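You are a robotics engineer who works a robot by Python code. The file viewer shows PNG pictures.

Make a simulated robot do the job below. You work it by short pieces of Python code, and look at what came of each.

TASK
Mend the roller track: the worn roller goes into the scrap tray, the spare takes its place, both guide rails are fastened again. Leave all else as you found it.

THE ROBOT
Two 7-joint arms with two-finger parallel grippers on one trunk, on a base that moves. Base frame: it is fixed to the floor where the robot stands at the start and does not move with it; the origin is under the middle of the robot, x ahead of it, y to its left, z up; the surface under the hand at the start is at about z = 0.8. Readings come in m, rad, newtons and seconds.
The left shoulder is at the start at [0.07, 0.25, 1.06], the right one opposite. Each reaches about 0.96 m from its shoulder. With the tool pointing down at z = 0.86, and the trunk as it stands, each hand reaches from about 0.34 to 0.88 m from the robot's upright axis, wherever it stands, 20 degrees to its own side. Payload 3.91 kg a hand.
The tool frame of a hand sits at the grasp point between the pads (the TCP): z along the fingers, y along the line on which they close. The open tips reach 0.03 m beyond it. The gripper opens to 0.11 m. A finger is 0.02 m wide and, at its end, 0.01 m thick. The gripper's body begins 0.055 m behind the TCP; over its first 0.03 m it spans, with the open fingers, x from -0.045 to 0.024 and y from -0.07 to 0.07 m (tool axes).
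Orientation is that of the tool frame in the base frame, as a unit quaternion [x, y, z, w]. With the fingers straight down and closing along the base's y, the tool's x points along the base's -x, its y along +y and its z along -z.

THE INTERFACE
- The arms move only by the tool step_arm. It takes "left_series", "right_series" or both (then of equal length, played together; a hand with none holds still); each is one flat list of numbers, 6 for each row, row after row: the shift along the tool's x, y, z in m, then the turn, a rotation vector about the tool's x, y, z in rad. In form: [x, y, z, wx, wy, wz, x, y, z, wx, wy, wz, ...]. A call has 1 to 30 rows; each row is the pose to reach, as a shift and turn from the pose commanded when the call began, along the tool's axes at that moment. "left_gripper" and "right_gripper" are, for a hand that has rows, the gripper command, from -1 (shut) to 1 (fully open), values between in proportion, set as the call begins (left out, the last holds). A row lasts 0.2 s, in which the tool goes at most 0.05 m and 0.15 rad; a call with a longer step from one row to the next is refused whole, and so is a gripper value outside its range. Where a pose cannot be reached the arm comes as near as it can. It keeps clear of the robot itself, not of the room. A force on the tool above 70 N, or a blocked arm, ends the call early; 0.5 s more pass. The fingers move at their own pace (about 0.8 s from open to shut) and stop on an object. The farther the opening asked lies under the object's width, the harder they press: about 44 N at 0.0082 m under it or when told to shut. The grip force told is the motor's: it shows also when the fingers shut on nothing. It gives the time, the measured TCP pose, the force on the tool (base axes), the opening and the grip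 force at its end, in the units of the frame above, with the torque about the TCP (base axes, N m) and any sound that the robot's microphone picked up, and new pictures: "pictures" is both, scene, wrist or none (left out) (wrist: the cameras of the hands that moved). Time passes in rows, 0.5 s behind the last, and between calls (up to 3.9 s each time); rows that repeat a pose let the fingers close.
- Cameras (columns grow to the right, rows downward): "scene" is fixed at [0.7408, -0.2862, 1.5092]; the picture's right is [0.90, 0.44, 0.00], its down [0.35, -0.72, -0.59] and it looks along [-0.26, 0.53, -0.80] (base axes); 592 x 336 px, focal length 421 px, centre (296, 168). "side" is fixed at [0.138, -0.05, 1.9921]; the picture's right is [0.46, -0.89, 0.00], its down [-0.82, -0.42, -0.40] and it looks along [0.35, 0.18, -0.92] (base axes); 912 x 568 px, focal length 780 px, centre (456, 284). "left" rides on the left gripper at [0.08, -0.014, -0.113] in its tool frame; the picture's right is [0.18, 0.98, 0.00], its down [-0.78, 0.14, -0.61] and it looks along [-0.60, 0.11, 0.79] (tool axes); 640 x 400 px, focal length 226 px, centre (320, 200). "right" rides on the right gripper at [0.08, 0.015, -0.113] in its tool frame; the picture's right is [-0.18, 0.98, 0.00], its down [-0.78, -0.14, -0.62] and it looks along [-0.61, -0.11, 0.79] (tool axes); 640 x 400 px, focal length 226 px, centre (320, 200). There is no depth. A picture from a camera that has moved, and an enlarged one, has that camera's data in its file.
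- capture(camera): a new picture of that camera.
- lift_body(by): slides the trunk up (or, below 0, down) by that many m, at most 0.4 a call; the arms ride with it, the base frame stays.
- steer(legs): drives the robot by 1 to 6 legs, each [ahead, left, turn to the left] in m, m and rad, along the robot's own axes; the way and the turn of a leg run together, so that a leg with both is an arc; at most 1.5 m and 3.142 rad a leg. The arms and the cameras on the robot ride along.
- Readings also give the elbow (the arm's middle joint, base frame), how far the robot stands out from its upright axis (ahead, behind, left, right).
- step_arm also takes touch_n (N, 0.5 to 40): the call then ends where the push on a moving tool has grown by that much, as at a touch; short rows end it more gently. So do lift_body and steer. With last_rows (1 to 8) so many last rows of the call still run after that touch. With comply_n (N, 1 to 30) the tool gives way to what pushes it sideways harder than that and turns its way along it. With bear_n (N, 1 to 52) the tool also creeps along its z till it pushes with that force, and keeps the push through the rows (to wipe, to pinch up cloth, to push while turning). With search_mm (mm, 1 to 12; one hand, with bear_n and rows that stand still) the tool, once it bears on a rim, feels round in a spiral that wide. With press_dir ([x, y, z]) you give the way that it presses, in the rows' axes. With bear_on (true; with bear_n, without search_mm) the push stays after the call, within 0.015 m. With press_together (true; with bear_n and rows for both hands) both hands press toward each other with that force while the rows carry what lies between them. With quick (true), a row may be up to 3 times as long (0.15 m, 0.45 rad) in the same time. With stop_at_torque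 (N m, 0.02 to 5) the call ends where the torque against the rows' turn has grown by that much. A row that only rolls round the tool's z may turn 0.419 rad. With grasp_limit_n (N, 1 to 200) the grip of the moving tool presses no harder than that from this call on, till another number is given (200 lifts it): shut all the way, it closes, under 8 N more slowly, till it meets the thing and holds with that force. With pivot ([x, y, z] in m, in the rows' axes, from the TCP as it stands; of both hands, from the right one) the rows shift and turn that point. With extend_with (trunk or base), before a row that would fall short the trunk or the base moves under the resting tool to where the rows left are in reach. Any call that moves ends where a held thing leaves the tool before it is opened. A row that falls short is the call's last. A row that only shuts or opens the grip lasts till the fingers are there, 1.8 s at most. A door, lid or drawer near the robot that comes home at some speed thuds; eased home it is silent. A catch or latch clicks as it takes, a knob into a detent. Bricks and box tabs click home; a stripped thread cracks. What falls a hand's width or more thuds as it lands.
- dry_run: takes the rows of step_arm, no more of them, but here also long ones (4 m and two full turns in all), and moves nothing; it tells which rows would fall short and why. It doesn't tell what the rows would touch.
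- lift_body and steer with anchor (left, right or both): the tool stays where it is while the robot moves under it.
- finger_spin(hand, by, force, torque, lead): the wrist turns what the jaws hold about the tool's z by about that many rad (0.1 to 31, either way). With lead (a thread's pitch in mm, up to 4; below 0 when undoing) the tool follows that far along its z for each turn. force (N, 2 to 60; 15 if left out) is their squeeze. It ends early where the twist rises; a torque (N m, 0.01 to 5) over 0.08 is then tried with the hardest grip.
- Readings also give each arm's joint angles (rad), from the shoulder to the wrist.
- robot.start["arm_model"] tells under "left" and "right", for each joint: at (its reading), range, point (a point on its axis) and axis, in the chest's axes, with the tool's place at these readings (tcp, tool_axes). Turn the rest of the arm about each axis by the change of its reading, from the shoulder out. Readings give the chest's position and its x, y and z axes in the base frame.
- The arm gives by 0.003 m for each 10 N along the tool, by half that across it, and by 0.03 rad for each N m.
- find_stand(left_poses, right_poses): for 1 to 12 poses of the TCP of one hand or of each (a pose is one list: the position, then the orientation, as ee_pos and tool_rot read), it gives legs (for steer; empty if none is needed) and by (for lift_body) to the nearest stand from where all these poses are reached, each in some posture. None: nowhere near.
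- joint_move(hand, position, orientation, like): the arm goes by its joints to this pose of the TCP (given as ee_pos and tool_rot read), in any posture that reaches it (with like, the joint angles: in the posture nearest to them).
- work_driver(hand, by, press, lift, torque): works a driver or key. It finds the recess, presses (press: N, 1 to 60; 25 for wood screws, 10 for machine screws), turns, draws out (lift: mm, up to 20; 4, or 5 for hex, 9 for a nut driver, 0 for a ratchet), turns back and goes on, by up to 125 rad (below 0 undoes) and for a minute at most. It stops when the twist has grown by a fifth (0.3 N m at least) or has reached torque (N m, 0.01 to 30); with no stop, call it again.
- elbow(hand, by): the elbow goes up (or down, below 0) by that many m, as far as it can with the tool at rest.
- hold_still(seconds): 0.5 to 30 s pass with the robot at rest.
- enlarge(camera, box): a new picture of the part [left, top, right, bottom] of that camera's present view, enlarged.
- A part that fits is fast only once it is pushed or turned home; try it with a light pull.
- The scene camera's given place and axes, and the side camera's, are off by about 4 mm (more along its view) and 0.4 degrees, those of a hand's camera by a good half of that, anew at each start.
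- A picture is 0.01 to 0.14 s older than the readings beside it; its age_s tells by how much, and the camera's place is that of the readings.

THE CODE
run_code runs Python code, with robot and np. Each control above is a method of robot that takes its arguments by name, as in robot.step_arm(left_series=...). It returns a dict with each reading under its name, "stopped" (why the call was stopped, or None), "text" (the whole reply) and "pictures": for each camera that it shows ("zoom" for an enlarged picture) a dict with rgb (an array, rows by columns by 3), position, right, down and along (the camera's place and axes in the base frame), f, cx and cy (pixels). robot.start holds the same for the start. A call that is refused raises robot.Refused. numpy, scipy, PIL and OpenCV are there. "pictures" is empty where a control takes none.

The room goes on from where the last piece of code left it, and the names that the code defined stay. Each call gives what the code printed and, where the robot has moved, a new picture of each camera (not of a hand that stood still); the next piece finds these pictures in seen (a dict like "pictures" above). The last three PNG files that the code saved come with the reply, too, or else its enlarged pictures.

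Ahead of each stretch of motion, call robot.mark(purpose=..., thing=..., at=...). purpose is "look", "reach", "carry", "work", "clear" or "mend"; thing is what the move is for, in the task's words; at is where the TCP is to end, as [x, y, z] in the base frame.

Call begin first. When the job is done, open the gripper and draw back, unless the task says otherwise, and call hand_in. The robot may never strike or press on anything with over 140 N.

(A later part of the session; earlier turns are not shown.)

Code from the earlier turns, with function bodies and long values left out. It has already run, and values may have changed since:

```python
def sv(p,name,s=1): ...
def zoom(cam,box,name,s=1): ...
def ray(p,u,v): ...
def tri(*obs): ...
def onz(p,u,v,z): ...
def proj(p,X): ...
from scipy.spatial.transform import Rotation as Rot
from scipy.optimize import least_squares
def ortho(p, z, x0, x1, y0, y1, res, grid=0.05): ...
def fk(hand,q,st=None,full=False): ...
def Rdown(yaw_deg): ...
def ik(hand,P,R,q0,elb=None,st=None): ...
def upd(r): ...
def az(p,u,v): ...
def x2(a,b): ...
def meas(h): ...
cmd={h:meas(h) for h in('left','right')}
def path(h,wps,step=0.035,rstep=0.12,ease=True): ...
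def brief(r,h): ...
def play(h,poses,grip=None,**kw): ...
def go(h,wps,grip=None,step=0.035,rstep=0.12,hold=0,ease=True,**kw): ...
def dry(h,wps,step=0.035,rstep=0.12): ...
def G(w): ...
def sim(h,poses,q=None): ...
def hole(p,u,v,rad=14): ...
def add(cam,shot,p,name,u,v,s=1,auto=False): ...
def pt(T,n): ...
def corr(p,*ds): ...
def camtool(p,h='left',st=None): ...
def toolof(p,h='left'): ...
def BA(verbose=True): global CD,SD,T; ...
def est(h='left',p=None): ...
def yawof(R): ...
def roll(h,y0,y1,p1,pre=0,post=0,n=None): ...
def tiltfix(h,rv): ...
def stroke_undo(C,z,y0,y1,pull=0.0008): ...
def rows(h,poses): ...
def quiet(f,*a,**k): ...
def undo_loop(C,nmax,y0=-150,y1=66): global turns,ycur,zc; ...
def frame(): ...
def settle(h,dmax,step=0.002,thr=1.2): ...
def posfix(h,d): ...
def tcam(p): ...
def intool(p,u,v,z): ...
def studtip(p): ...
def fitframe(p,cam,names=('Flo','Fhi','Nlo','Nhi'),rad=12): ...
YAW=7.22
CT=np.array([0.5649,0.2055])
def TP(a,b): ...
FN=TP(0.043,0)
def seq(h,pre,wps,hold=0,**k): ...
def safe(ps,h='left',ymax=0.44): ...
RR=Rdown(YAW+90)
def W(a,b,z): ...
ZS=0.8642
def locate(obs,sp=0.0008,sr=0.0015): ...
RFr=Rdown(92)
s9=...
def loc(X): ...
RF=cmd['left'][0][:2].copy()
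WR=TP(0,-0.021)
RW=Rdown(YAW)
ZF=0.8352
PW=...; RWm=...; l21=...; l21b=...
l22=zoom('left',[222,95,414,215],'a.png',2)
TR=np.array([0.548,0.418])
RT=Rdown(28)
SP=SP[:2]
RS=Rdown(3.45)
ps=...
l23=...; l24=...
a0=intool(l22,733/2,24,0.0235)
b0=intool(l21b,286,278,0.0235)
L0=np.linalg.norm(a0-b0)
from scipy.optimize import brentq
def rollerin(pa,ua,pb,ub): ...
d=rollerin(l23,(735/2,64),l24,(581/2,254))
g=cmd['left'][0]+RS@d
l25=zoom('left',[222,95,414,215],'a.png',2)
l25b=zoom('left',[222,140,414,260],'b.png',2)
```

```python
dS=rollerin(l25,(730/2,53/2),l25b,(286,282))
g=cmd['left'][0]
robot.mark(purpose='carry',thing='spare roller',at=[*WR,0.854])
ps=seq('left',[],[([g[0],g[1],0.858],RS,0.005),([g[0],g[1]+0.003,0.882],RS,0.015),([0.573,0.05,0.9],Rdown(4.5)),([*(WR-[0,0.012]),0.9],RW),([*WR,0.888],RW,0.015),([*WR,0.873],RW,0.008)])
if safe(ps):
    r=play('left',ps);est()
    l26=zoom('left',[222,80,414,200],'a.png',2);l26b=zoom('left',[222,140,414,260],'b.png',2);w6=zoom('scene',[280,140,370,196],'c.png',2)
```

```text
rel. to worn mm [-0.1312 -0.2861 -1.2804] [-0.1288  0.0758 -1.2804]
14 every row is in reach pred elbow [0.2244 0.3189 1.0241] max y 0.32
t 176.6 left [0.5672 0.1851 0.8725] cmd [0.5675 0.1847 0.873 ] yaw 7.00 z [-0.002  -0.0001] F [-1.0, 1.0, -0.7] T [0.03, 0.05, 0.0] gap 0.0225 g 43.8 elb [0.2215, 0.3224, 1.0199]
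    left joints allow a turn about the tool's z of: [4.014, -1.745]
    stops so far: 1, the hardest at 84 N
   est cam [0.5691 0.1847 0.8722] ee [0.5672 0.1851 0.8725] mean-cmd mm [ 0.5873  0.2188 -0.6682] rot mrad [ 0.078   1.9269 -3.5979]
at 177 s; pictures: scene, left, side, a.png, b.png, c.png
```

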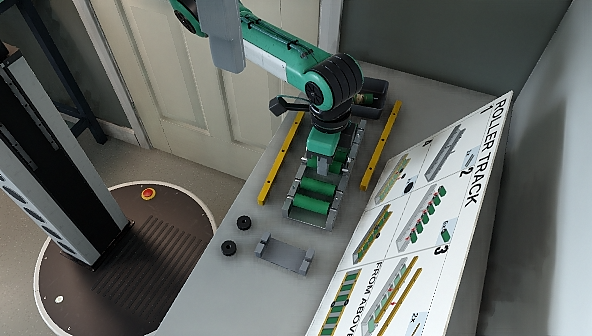

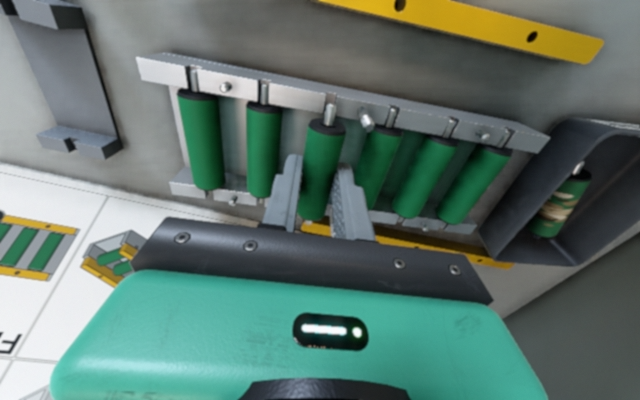

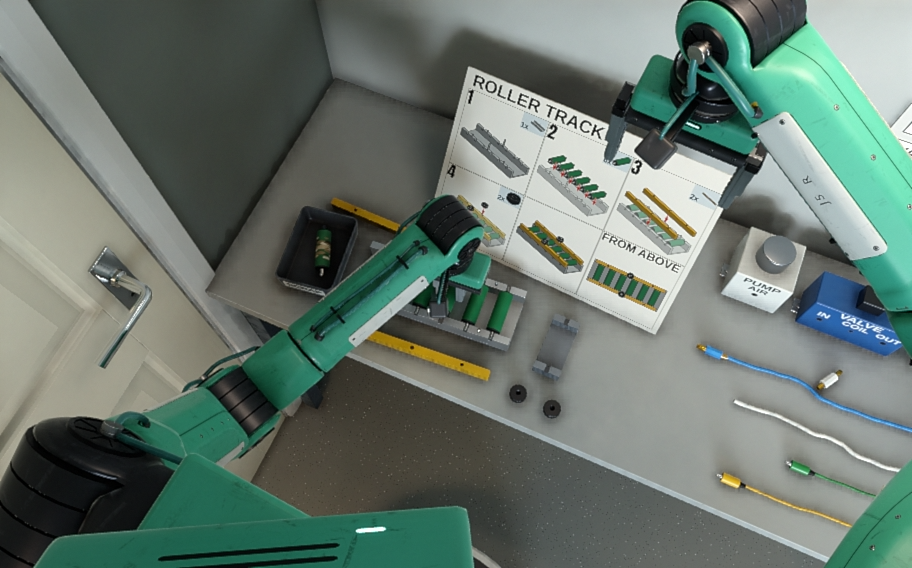

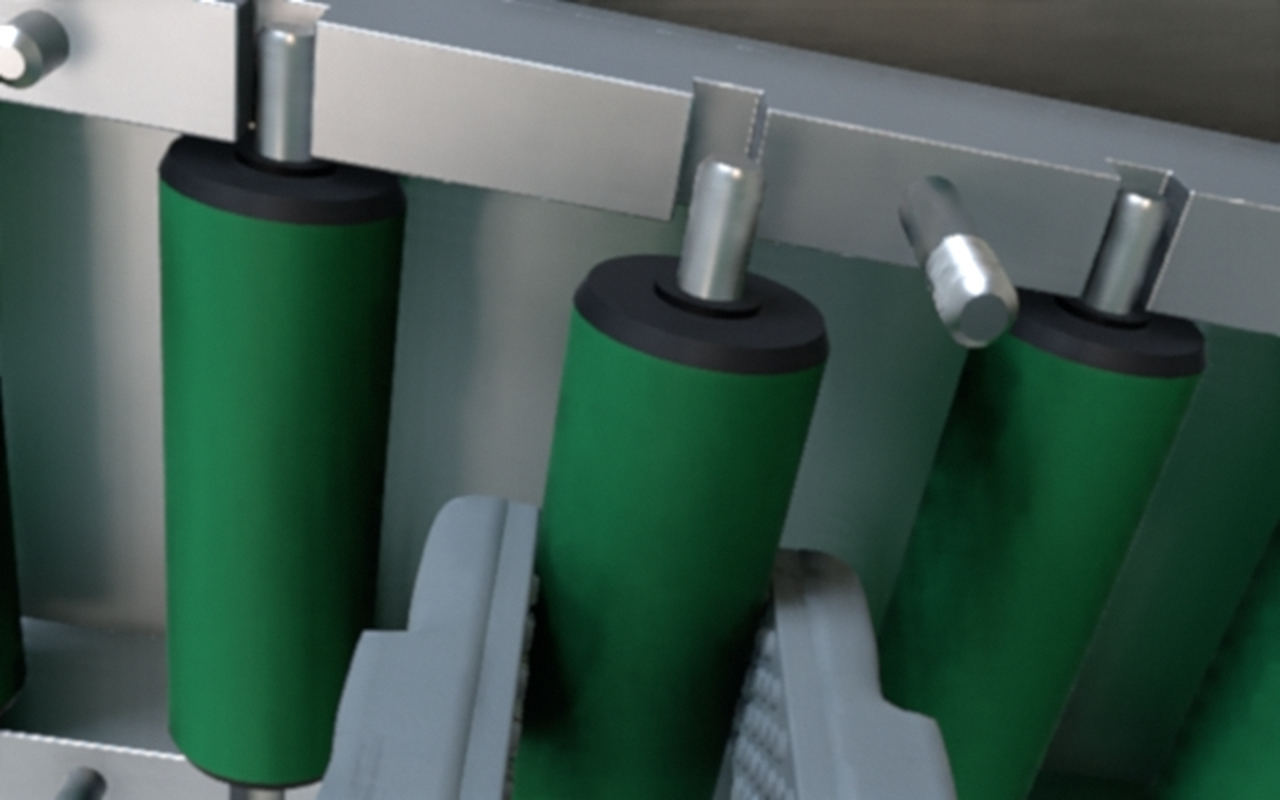

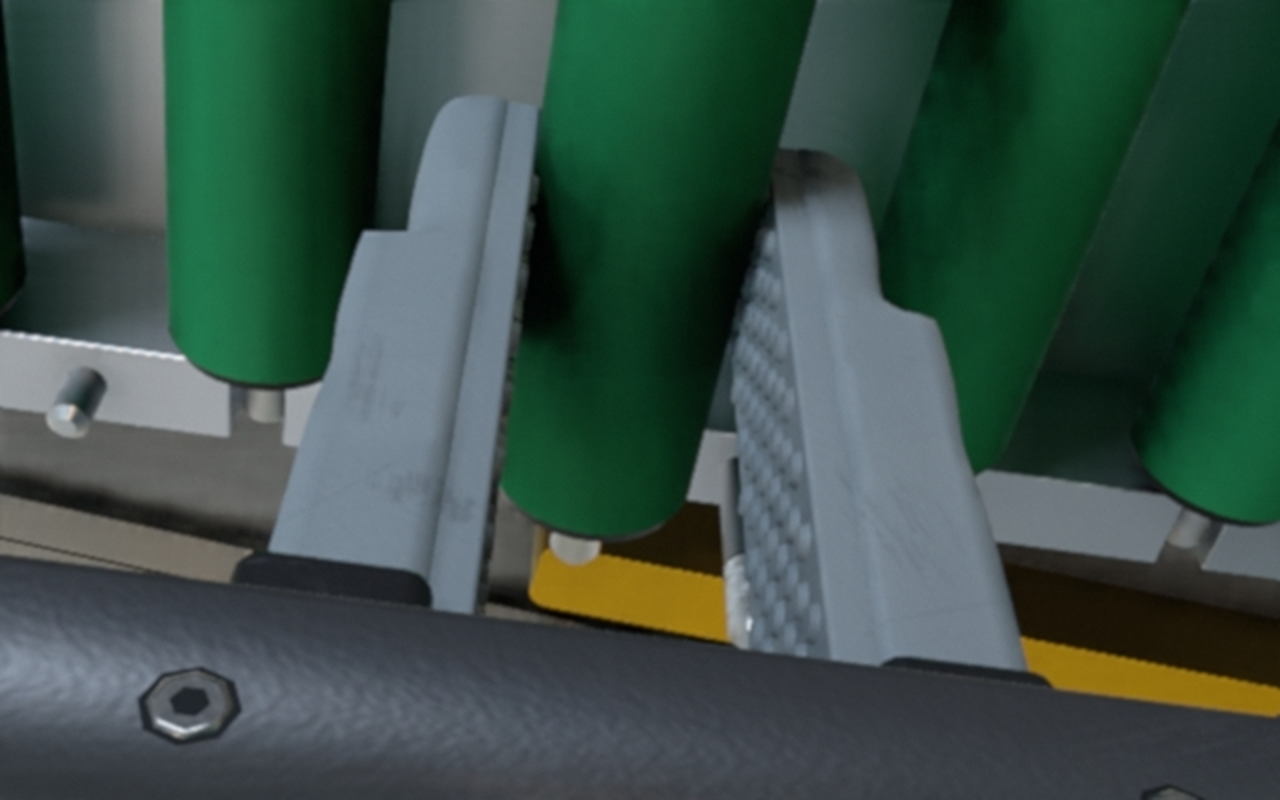

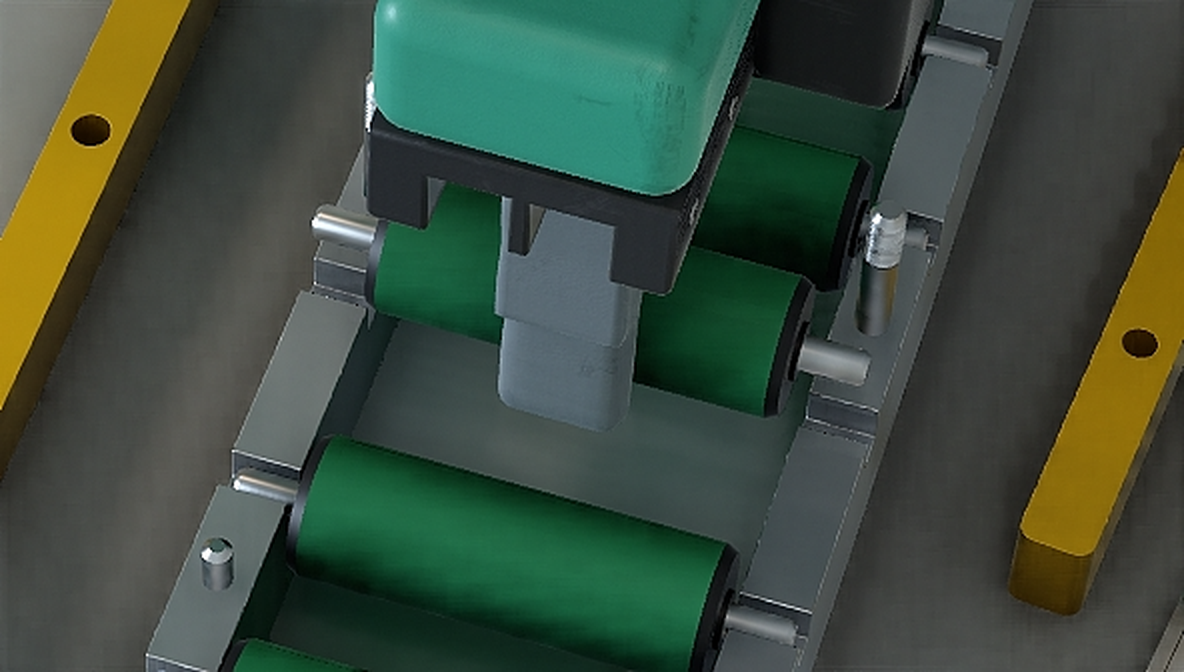

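```python
def locate(obs,sp=0.0008,sr=0.0015,prior=None):
    P0,R0=prior or quiet(est)
    def f(x):
        P=P0+x[:3];R=Rot.from_rotvec(x[3:]).as_matrix()@R0
        e=[(proj(tcam(p),R.T@(X-P))-[u,v])/0.8 for p,u,v,X in obs]
        return np.concatenate(e+[x[:3]/sp,x[3:]/sr])
    s=least_squares(f,np.zeros(6),x_scale=0.001);P=P0+s.x[:3];R=Rot.from_rotvec(s.x[3:]).as_matrix()@R0
    print('located',P,'yaw %.2f'%yawof(R),'minus cmd mm',((P-cmd['left'][0])*1000).round(2),'mrad',(Rot.from_matrix(R@cmd['left'][1].T).as_rotvec()*1000).round(1),'res',s.fun.round(1))
    return P,R
XS=[W(-.043,0,ZS),W(-.049,-.0245,ZF),W(-.049,-.0175,ZF),W(-.049,.0245,ZF),W(.049,-.0665,ZF),W(.049,.0595,ZF),W(.049,.0665,ZF)]
def ob(pa,pb,px): return [((pa if i<4 else pb),u/2,v/2,XS[i]) for i,(u,v) in enumerate(px)]
Pr,Rr=locate(ob(l21,l21b,[(1021,307),(692,40),(778,58),(1245,149),(189,523),(1187,654),(1235,662)]),prior=(PW,RWm))
P,R=locate(ob(l26,l26b,[(980,318),(691,95),(768,111),(1190,191),(229,436),(1159,562),(1203,571)]))
m0=(a0+b0)/2
print('worn centre',loc(Pr+Rr@m0),(Pr+Rr@m0)[2],'spare',loc(P+R@(m0+dS)),(P+R@(m0+dS))[2])
```

```text
located [0.5677 0.1852 0.8556] yaw 7.23 minus cmd mm [  0.2    0.54 -17.43] mrad [ 2.9 -6.7  0.2] res [-1.3 -3.1  1.9  1.3 -0.7  0.   1.5  0.3  0.4  1.8 -2.1  1.  -0.2  0.2  0.3 -0.8  0.8  0.5 -1.8 -0.8]
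located [0.5676 0.1847 0.8733] yaw 6.92 minus cmd mm [ 0.02 -0.01  0.29] mrad [-0.4  0.5 -5.2] res [-0.1 -1.8  1.4  0.6 -0.8 -0.6  1.1  0.5  0.2  1.8 -2.5  1.  -0.  -0.6 -0.7 -0.3  1.2 -0.3 -1.  -1.1]
worn centre [  0.  -20.7] 0.8320713671216673 spare [ -0.2 -21.4] 0.8510712854638767
at 177 s; pictures: none, as the robot has not moved
```

```python
W2=WR+[0.0001,0.0004];RW2=Rdown(YAW+0.25)
r=go('left',[([*W2,0.869],RW2,0.004),([*W2,0.853],RW2,0.0025)],ease=False,hold=2,touch_n=8);est()
l27=zoom('left',[222,95,414,215],'a.png',2);w6=zoom('scene',[280,140,370,196],'c.png',2)
```

```text
t 178.8 left [0.5689 0.1853 0.8526] cmd [0.5676 0.1851 0.853 ] yaw 7.00 z [-0.0021  0.0019] F [-1.4, 1.4, 1.8] T [0.03, 0.01, 0.03] gap 0.0225 g 44.1 elb [0.22, 0.3186, 1.0218]
    left_mean force: [-0.29, 1.01, 1.94]
    right_mean force: [0.53, 0.05, -0.03]
    left joints allow a turn about the tool's z of: [4.014, -1.92]
    stops so far: 1, the hardest at 84 N
   est cam [0.5674 0.186  0.8535] ee [0.5689 0.1853 0.8526] mean-cmd mm [0.5332 0.5745 0.028 ] rot mrad [ 2.0066  2.337  -7.3133]
at 179 s; pictures: scene, left, side, a.png, c.png
```

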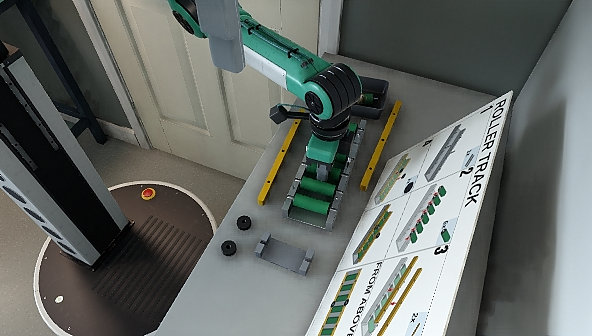

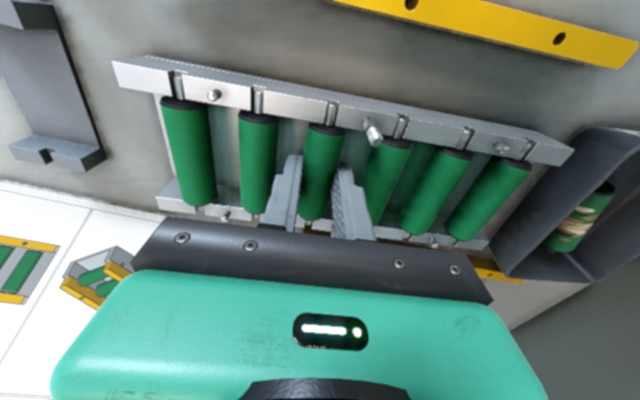

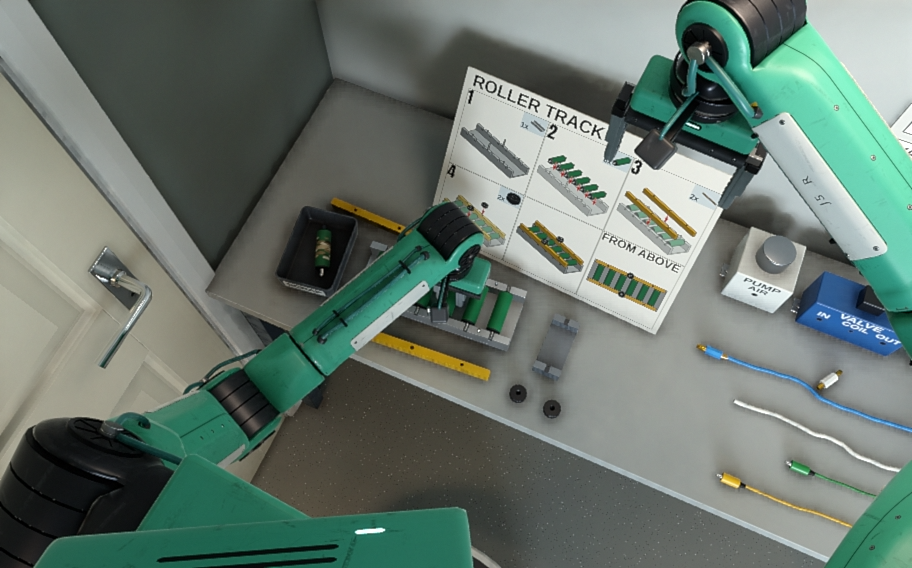

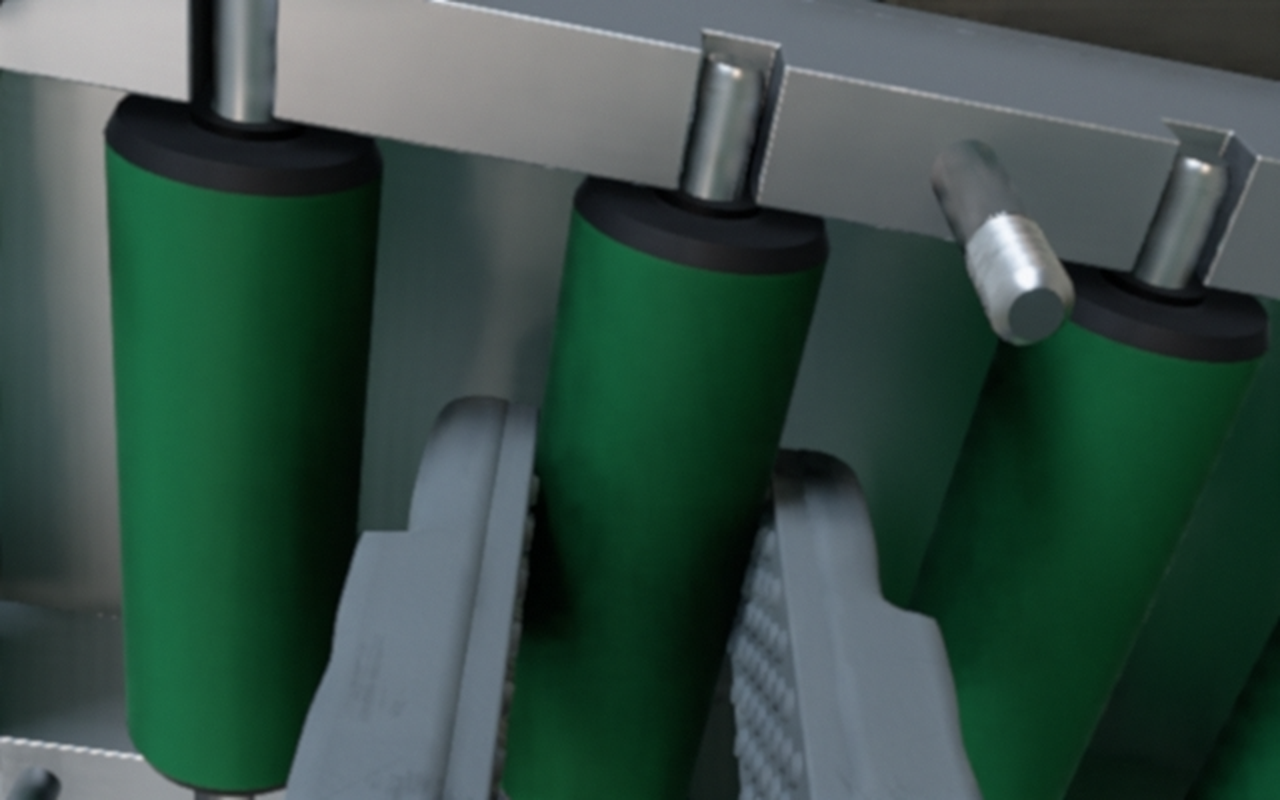

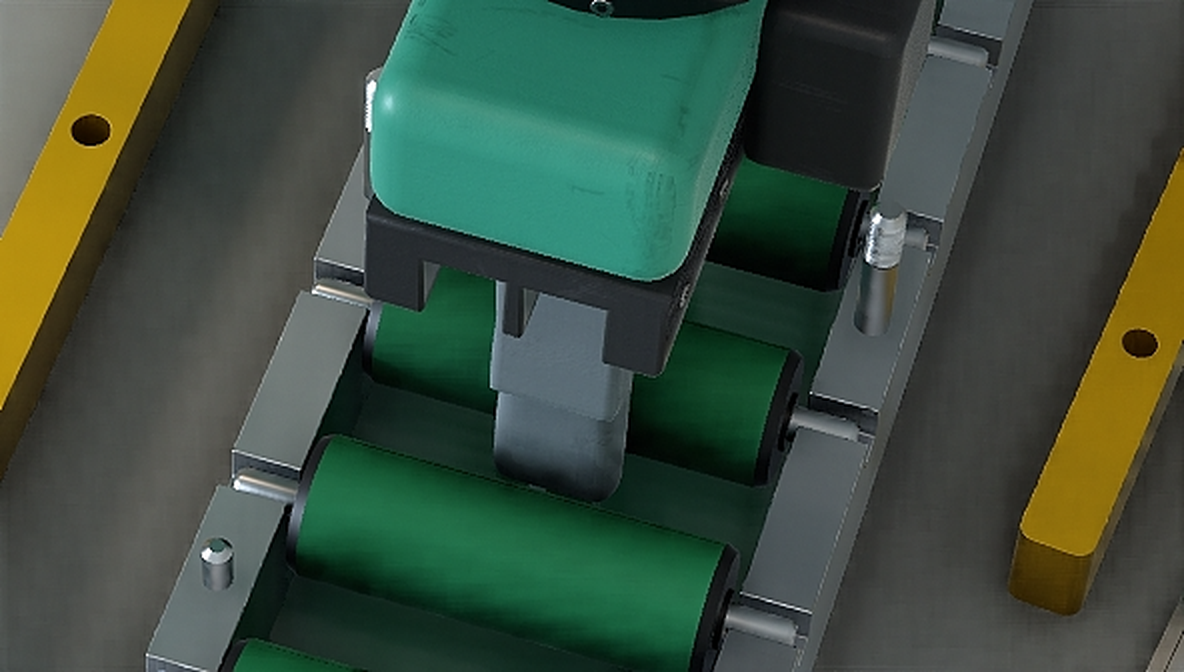

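```python
cc=corr(w6,CD['scene']);print('far rail lo hole',onz(cc,*hole(w6,570,172,14),0.8172),RF)
ps=seq('left',[(np.array([*W2,0.8537]),RW2)]*3,[([*W2,0.878],RW,0.012),([*(W2+[0.001,0.004]),0.903],Rdown(12),0.025),([0.59,0.23,0.912],Rdown(40)),([*(RF-[0.003,0.008]),0.895],Rdown(88)),([*RF,0.862],RFr,0.02),([*RF,0.836],RFr,0.01)],rstep=0.14)
if safe(ps):
    robot.mark(purpose='reach',thing='far guide rail',at=[*RF,0.836])
    r=play('left',ps,grip=G(0.030));est()
    l28=zoom('left',[200,0,584,240],'a.png',2)
    if abs(r['left_contact_force'][2])<2:
        r=play('left',[cmd['left']],grip=-1,grasp_limit_n=40);est()
        l29=zoom('left',[200,0,584,240],'a.png',2);l29b=zoom('left',[250,115,380,196],'b.png',1.5)
        w7=zoom('side',[395,255,515,330],'c.png',1.3)
```

```text
far rail lo hole [0.6469 0.2389 0.8172] [0.6438 0.3228]
21 every row is in reach pred elbow [0.2755 0.2867 1.0432] max y 0.32
t 183.6 left [0.6432 0.3233 0.8354] cmd [0.6438 0.3228 0.836 ] yaw 91.78 z [ 0.0001 -0.0057] F [0.7, -0.4, 0.2] T [-0.02, -0.03, -0.01] gap 0.0296 g 0.1 elb [0.271, 0.2855, 1.04]
    left joints allow a turn about the tool's z of: [5.061, -1.745]
    stops so far: 1, the hardest at 84 N
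   est cam [0.6437 0.3232 0.8351] ee [0.6432 0.3233 0.8354] mean-cmd mm [-0.33    0.4471 -0.7567] rot mrad [-4.768  -0.2677 -4.1779]
t 184.2 left [0.6433 0.3232 0.8352] cmd [0.6438 0.3228 0.836 ] yaw 91.78 z [-0.0027 -0.0057] F [-0.2, 0.9, -0.2] T [-0.01, 0.01, -0.01] gap 0.0125 g 44.3 elb [0.271, 0.2855, 1.04]
    left_mean force: [0.04, -0.39, -0.18]
    right_mean force: [0.22, 0.32, 0.15]
    left joints allow a turn about the tool's z of: [5.061, -1.745]
    stops so far: 1, the hardest at 84 N
   est cam [0.644  0.3232 0.8349] ee [0.6433 0.3232 0.8352] mean-cmd mm [-0.1744  0.3924 -0.9534] rot mrad [-4.8362  1.5442 -4.1852]
at 184 s; pictures: scene, left, side, a.png, b.png, c.png
```

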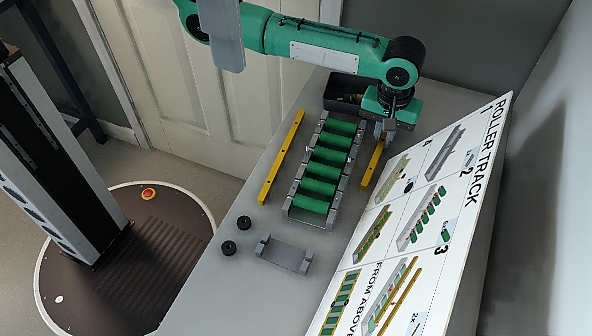

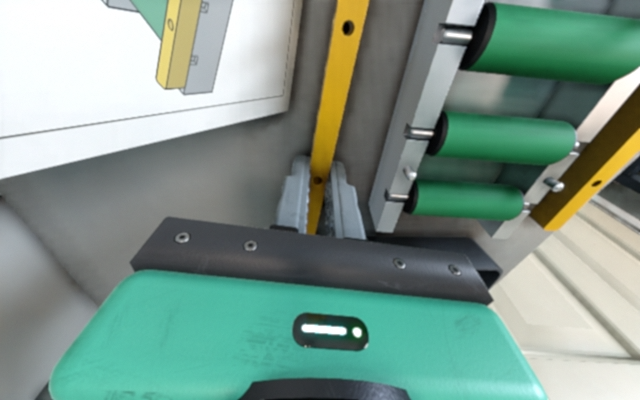

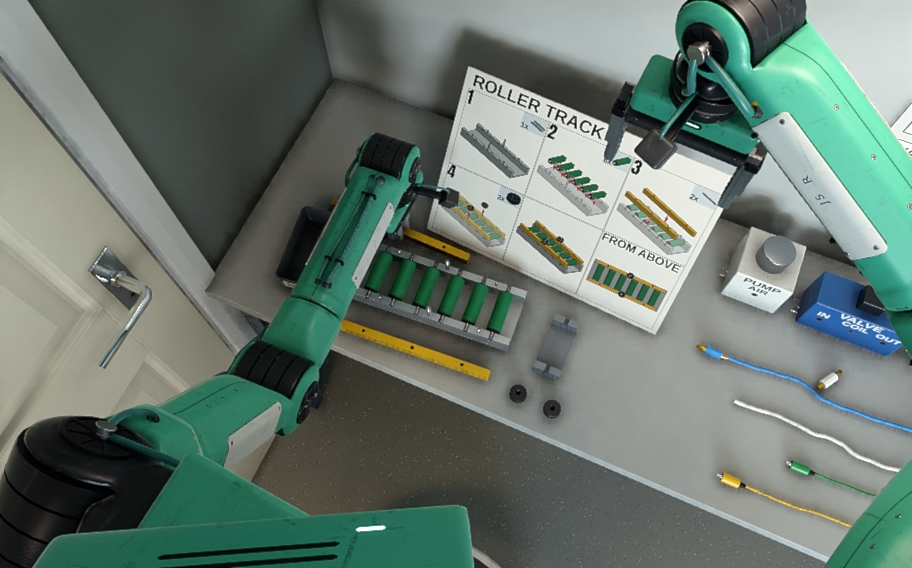

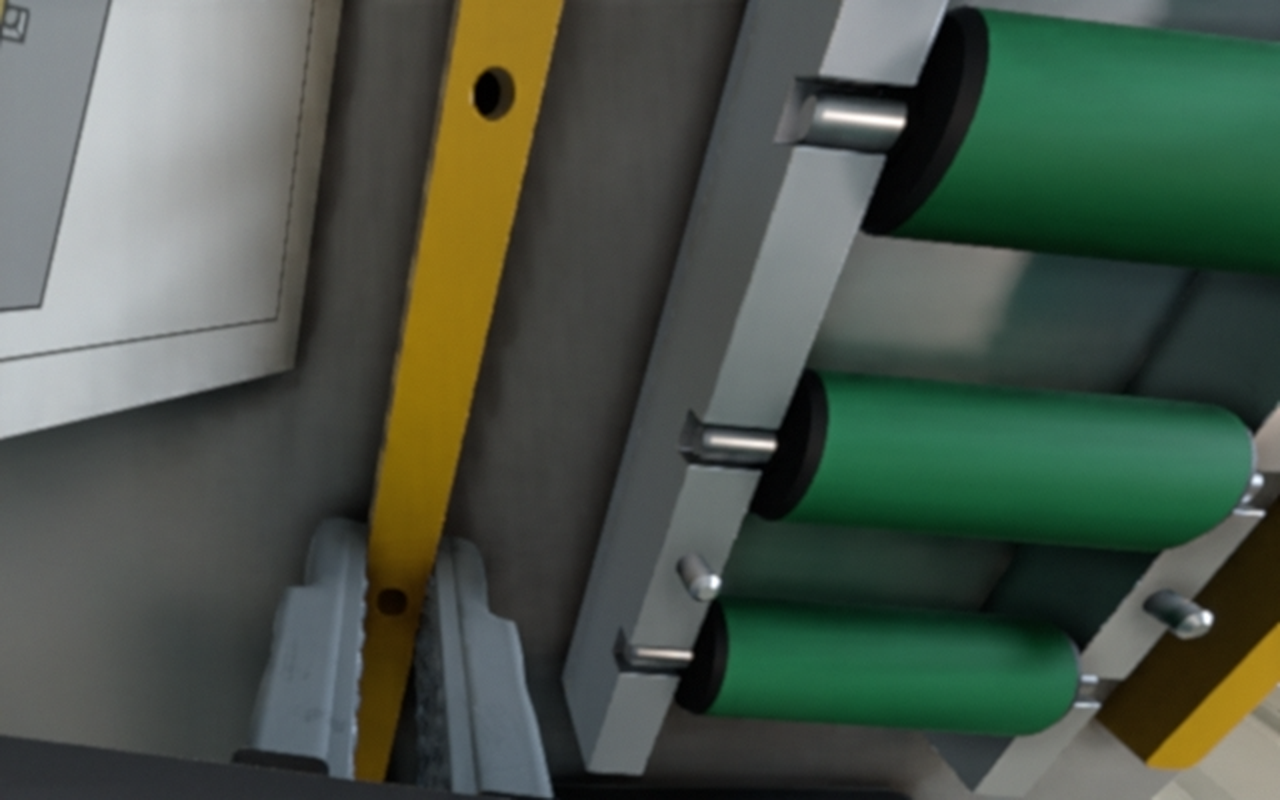

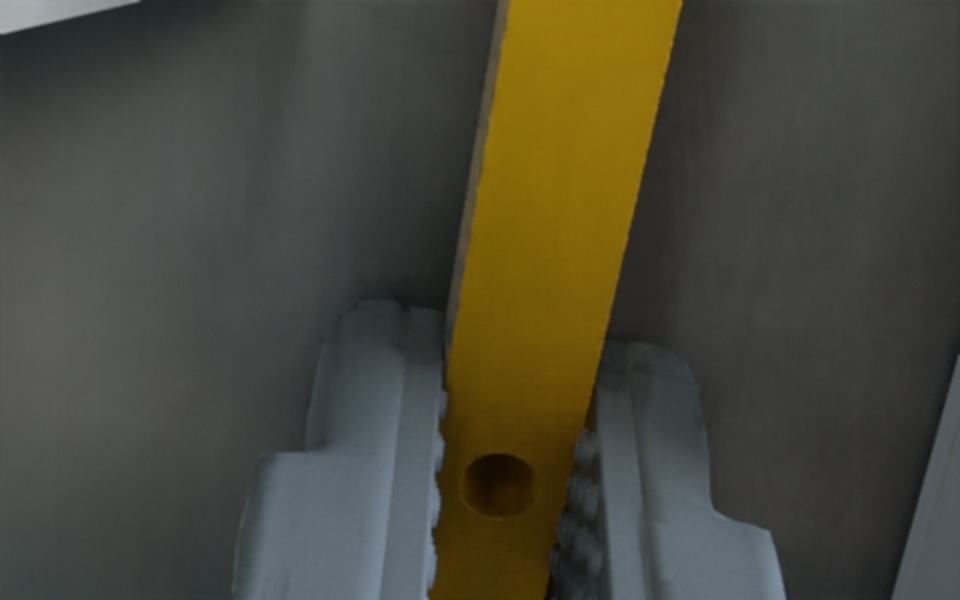

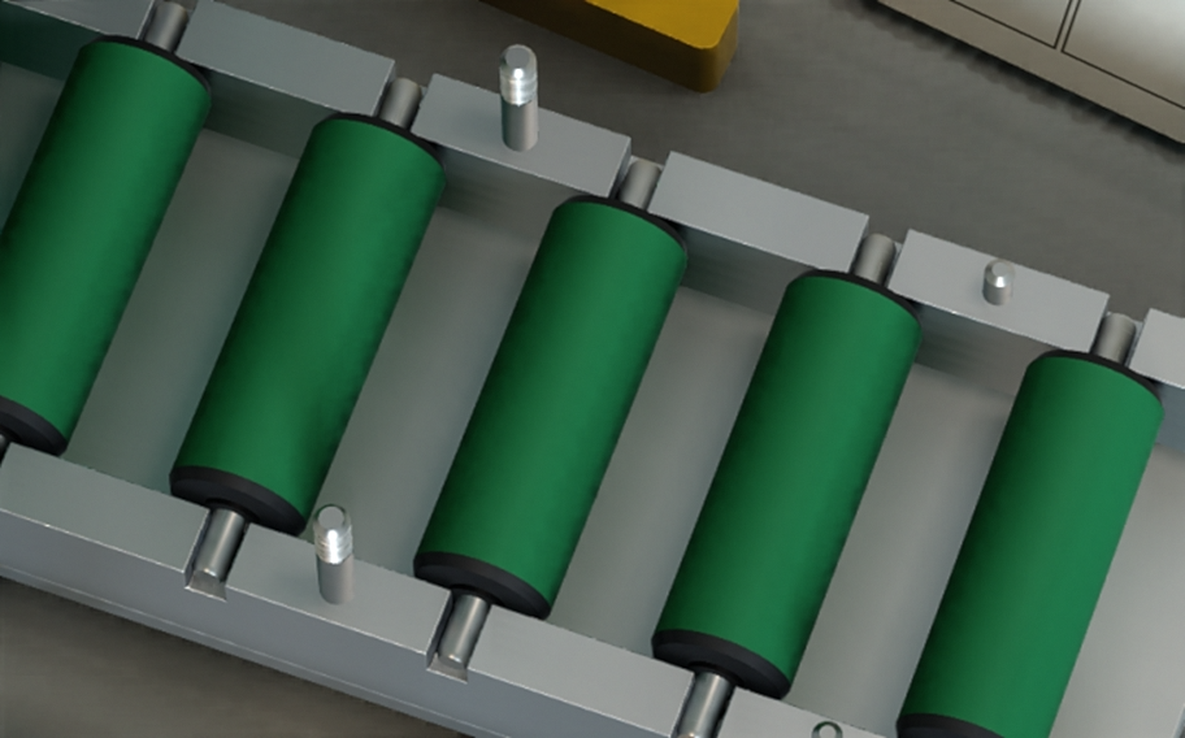

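```python
robot.mark(purpose='carry',thing='far guide rail',at=[*FN,0.870])
tiltfix('left',[-1.5,1,-3.5])
F2=FN+[0.0001,-0.0009]
ps=seq('left',[],[([*RF,0.85],RFr,0.01),([*RF,0.885],RFr,0.025),([*(RF-[0.004,0.015]),0.906],Rdown(93),0.025),([*(F2+[0.002,0.01]),0.912],RR,0.03),([*F2,0.903],RR,0.007)])
if safe(ps):
    r=play('left',ps);est()
    l30=zoom('left',[200,0,584,240],'a.png',2);l30b=zoom('left',[250,115,380,196],'x.png',1.5);l30c=zoom('left',[295,0,402,67],'b.png',1.5)
    s10=zoom('scene',[265,95,385,235],'c.png',2)
```

```text
10 every row is in reach pred elbow [0.2436 0.2211 1.025 ] max y 0.287
t 186.7 left [0.6076 0.2101 0.901 ] cmd [0.6077 0.21   0.903 ] yaw 97.29 z [0.0011 0.0043] F [-0.4, -0.1, -0.5] T [0.02, -0.01, 0.0] gap 0.0124 g 44.0 elb [0.2403, 0.2217, 1.0244]
    left joints allow a turn about the tool's z of: [5.411, -0.524]
    stops so far: 1, the hardest at 84 N
   est cam [0.6089 0.2102 0.902 ] ee [0.6076 0.2101 0.901 ] mean-cmd mm [ 0.5847  0.1253 -1.4974] rot mrad [ 4.8968 -0.9671 -0.5791]
at 187 s; pictures: scene, left, side, x.png, b.png, c.png
```

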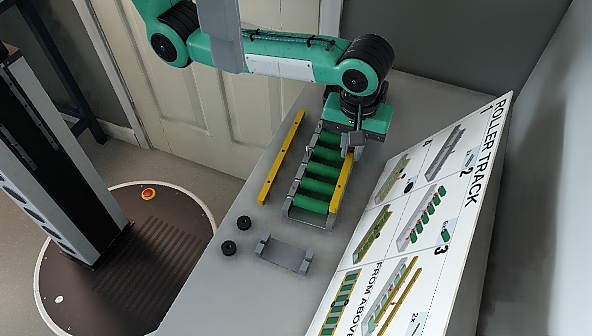

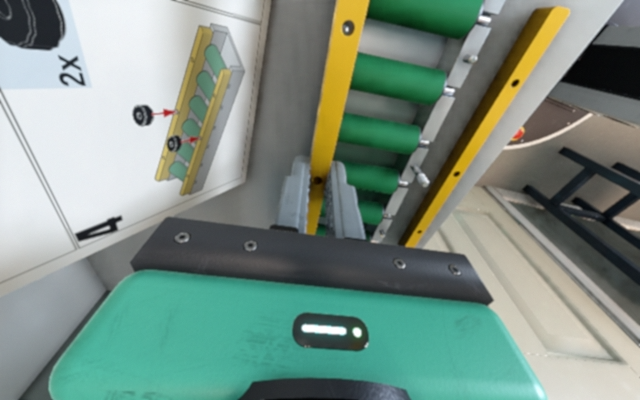

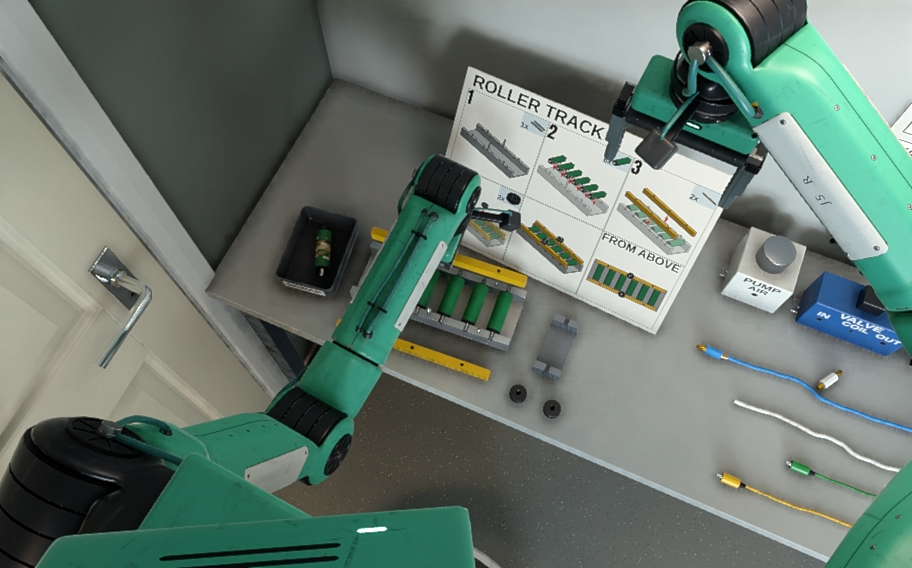

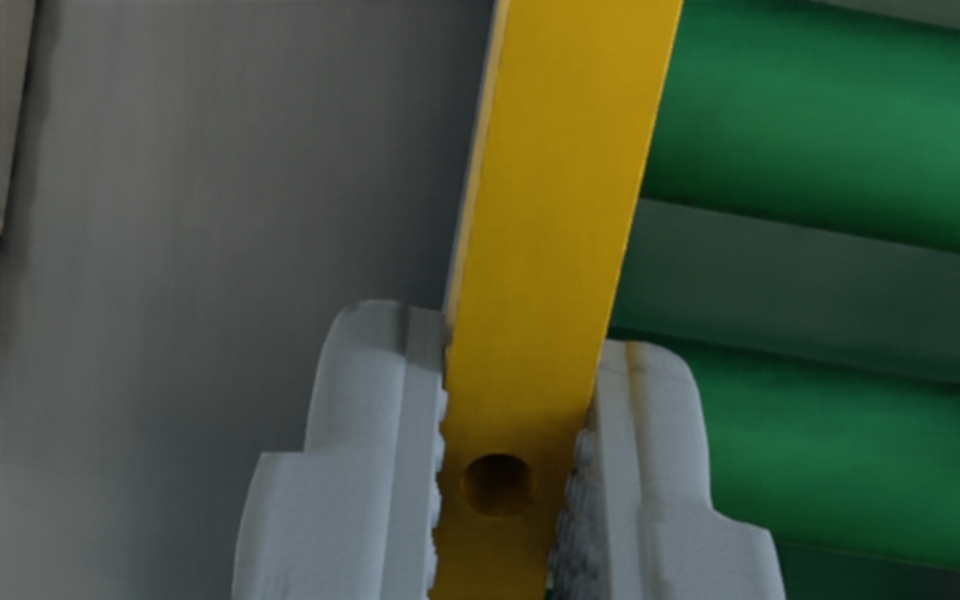

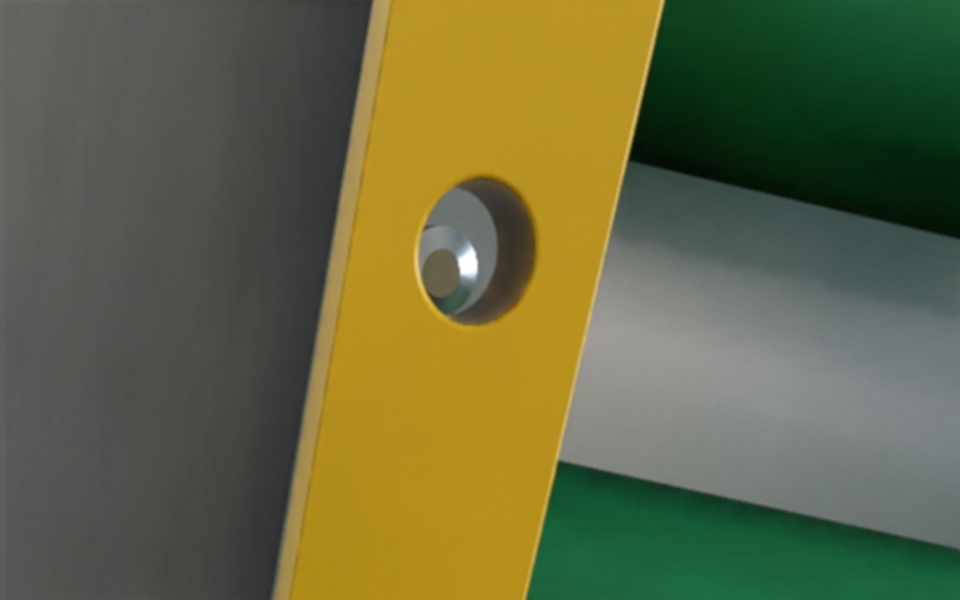

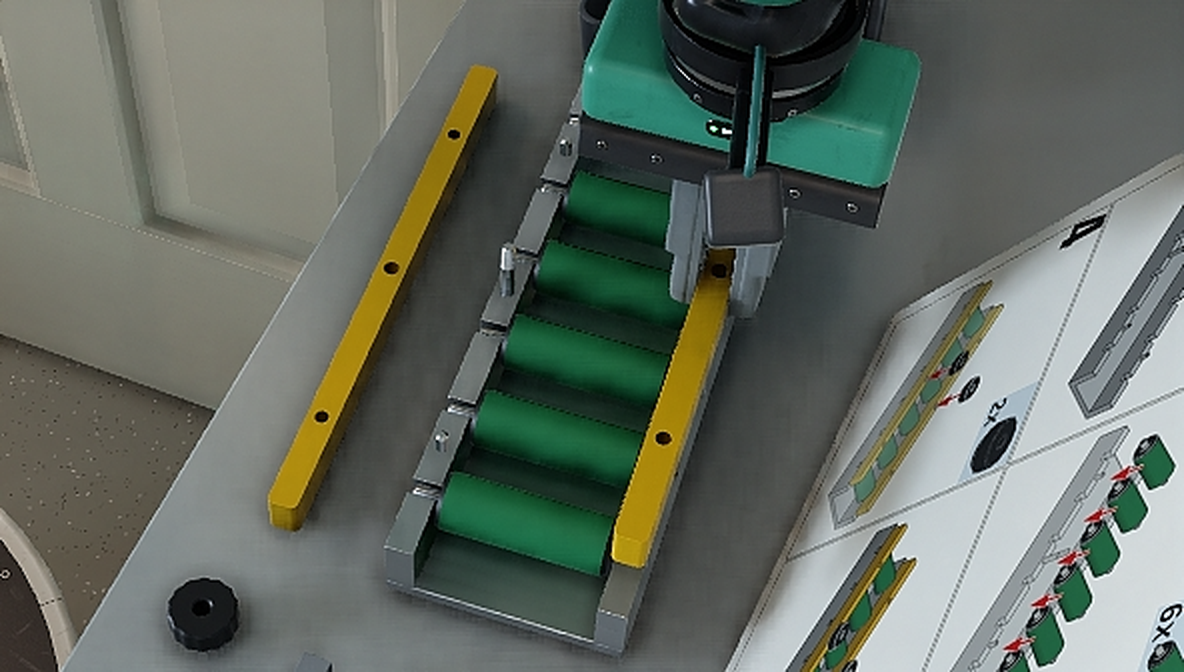

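```python
print('pin top',tri((corr(w7,CD['side']),999/1.3,269/1.3),(corr(s9,CD['scene']),622/2,512/2)))
P,R=est()
ZP=0.8435
h=P+R@intool(l30c,477/1.5,250/1.5,0.0178);pn=P+R@intool(l30c,440/1.5,273/1.5,P[2]-ZP)
print('hole',loc(h),'pin',loc(pn),'hole-pin',loc(h)-loc(pn))
hc=P+R@intool(l30b,498/1.5,485/1.5,0.0178);print('mid',loc(hc),hc[2])
sd3=zoom('side',[425,225,545,300],'b.png',1.3);cs=corr(s10,CD['scene']);cd=corr(sd3,CD['side'])
u,v=proj(cd,h);X,e=tri((cs,*hole(s10,663/2,438/2,9)),(cd,*hole(sd3,u,v,18)));print('lo by fixed cams',loc(X),X[2],e)
print('mid by scene',loc(onz(cs,*hole(s10,719/2,271/2,5),X[2])))
sv(l30,'a.png',2)
```

```text
pin top (array([0.6179, 0.1277, 0.8426]), [0.0006, 0.0006])
   est cam [0.6089 0.2102 0.902 ] ee [0.6076 0.2101 0.901 ] mean-cmd mm [ 0.5847  0.1253 -1.4974] rot mrad [ 4.8968 -0.9671 -0.5791]
hole [ 44.1 -83.8] pin [ 42.4 -82.4] hole-pin [ 1.7 -1.4]
mid [43.6  0.7] 0.8837096753707131
lo by fixed cams [ 45.  -84.8] 0.8837 [0.0001, 0.0001]
mid by scene [43.9 -0.3]
at 187 s; pictures: b.png, a.png
```

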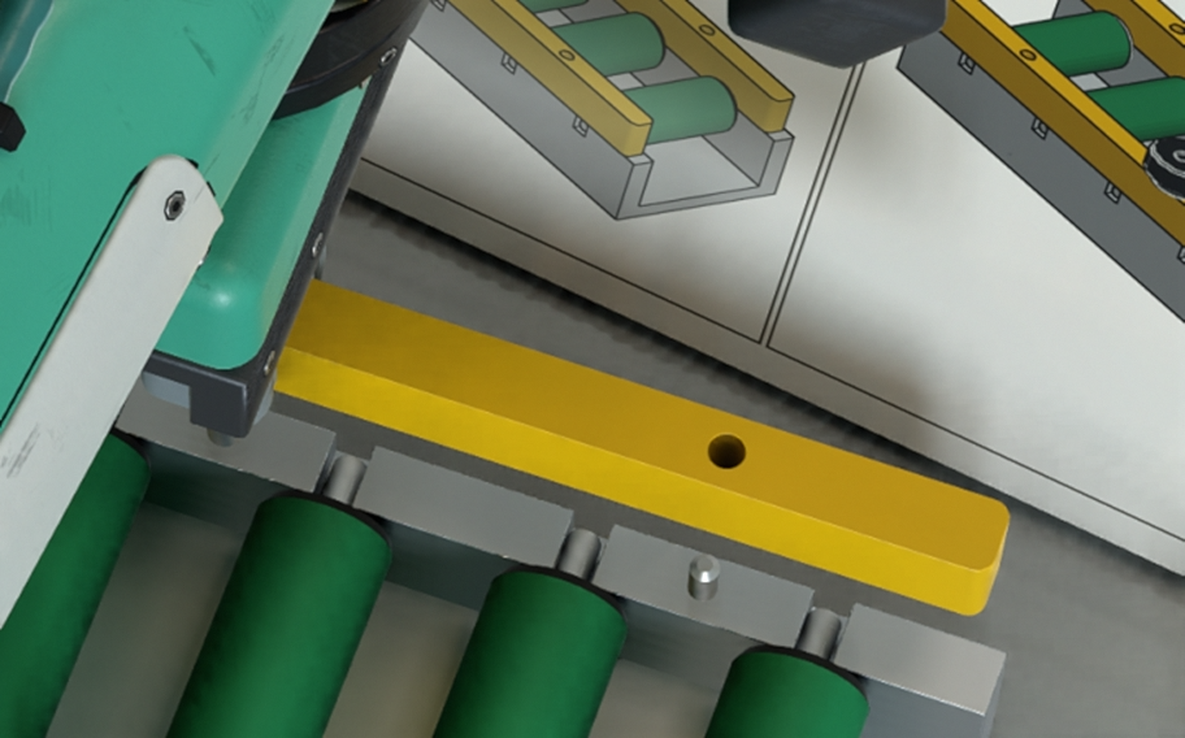

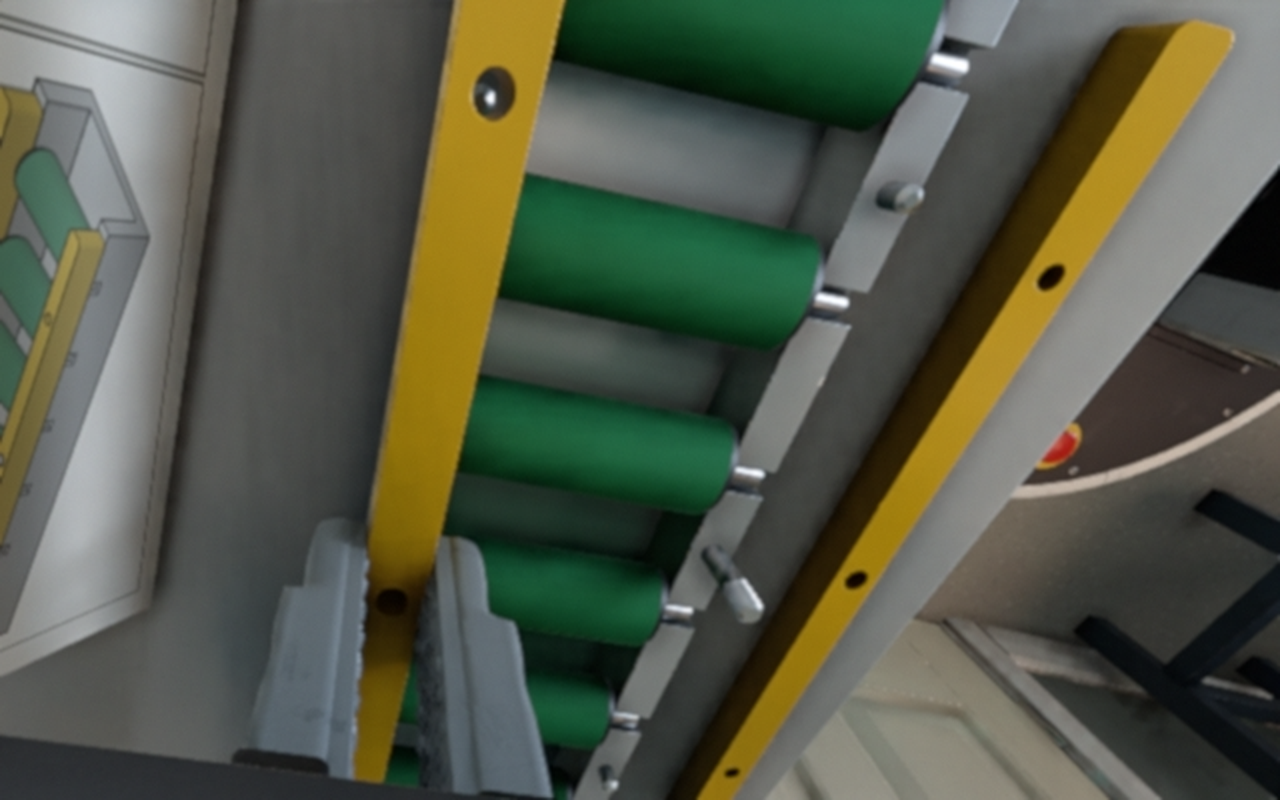

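```python
def tv(a,b): return TP(a/1000,b/1000)-CT
posfix('left',[0,0,-1.2])
F2=F2+tv(-1.0,0.9);R2=Rdown(YAW+90-0.65)
ps=seq('left',[(np.array([*F2,0.9015]),R2)],[([*F2,0.895],R2,0.002),([*F2,0.8805],R2,0.004)],ease=False)
r=play('left',ps,touch_n=6);P,R=est()
l30c=zoom('left',[295,0,402,67],'a.png',1.5);l30b=zoom('left',[250,115,380,196],'b.png',1.5);s10=zoom('scene',[265,95,385,235],'c.png',2)
```

```text
t 188.8 left [0.6062 0.2106 0.8808] cmd [0.6066 0.2108 0.8805] yaw 96.73 z [-0.0002  0.0028] F [0.0, 0.1, -0.6] T [0.04, 0.01, 0.01] gap 0.0124 g 44.2 elb [0.2347, 0.2213, 1.0196]
    left joints allow a turn about the tool's z of: [5.411, -0.524]
    stops so far: 1, the hardest at 84 N
   est cam [0.6066 0.2104 0.8814] ee [0.6062 0.2106 0.8808] mean-cmd mm [-0.1745 -0.2719  0.6017] rot mrad [ 4.0361 -0.013   2.3744]
at 189 s; pictures: scene, left, side, a.png, b.png, c.png
```

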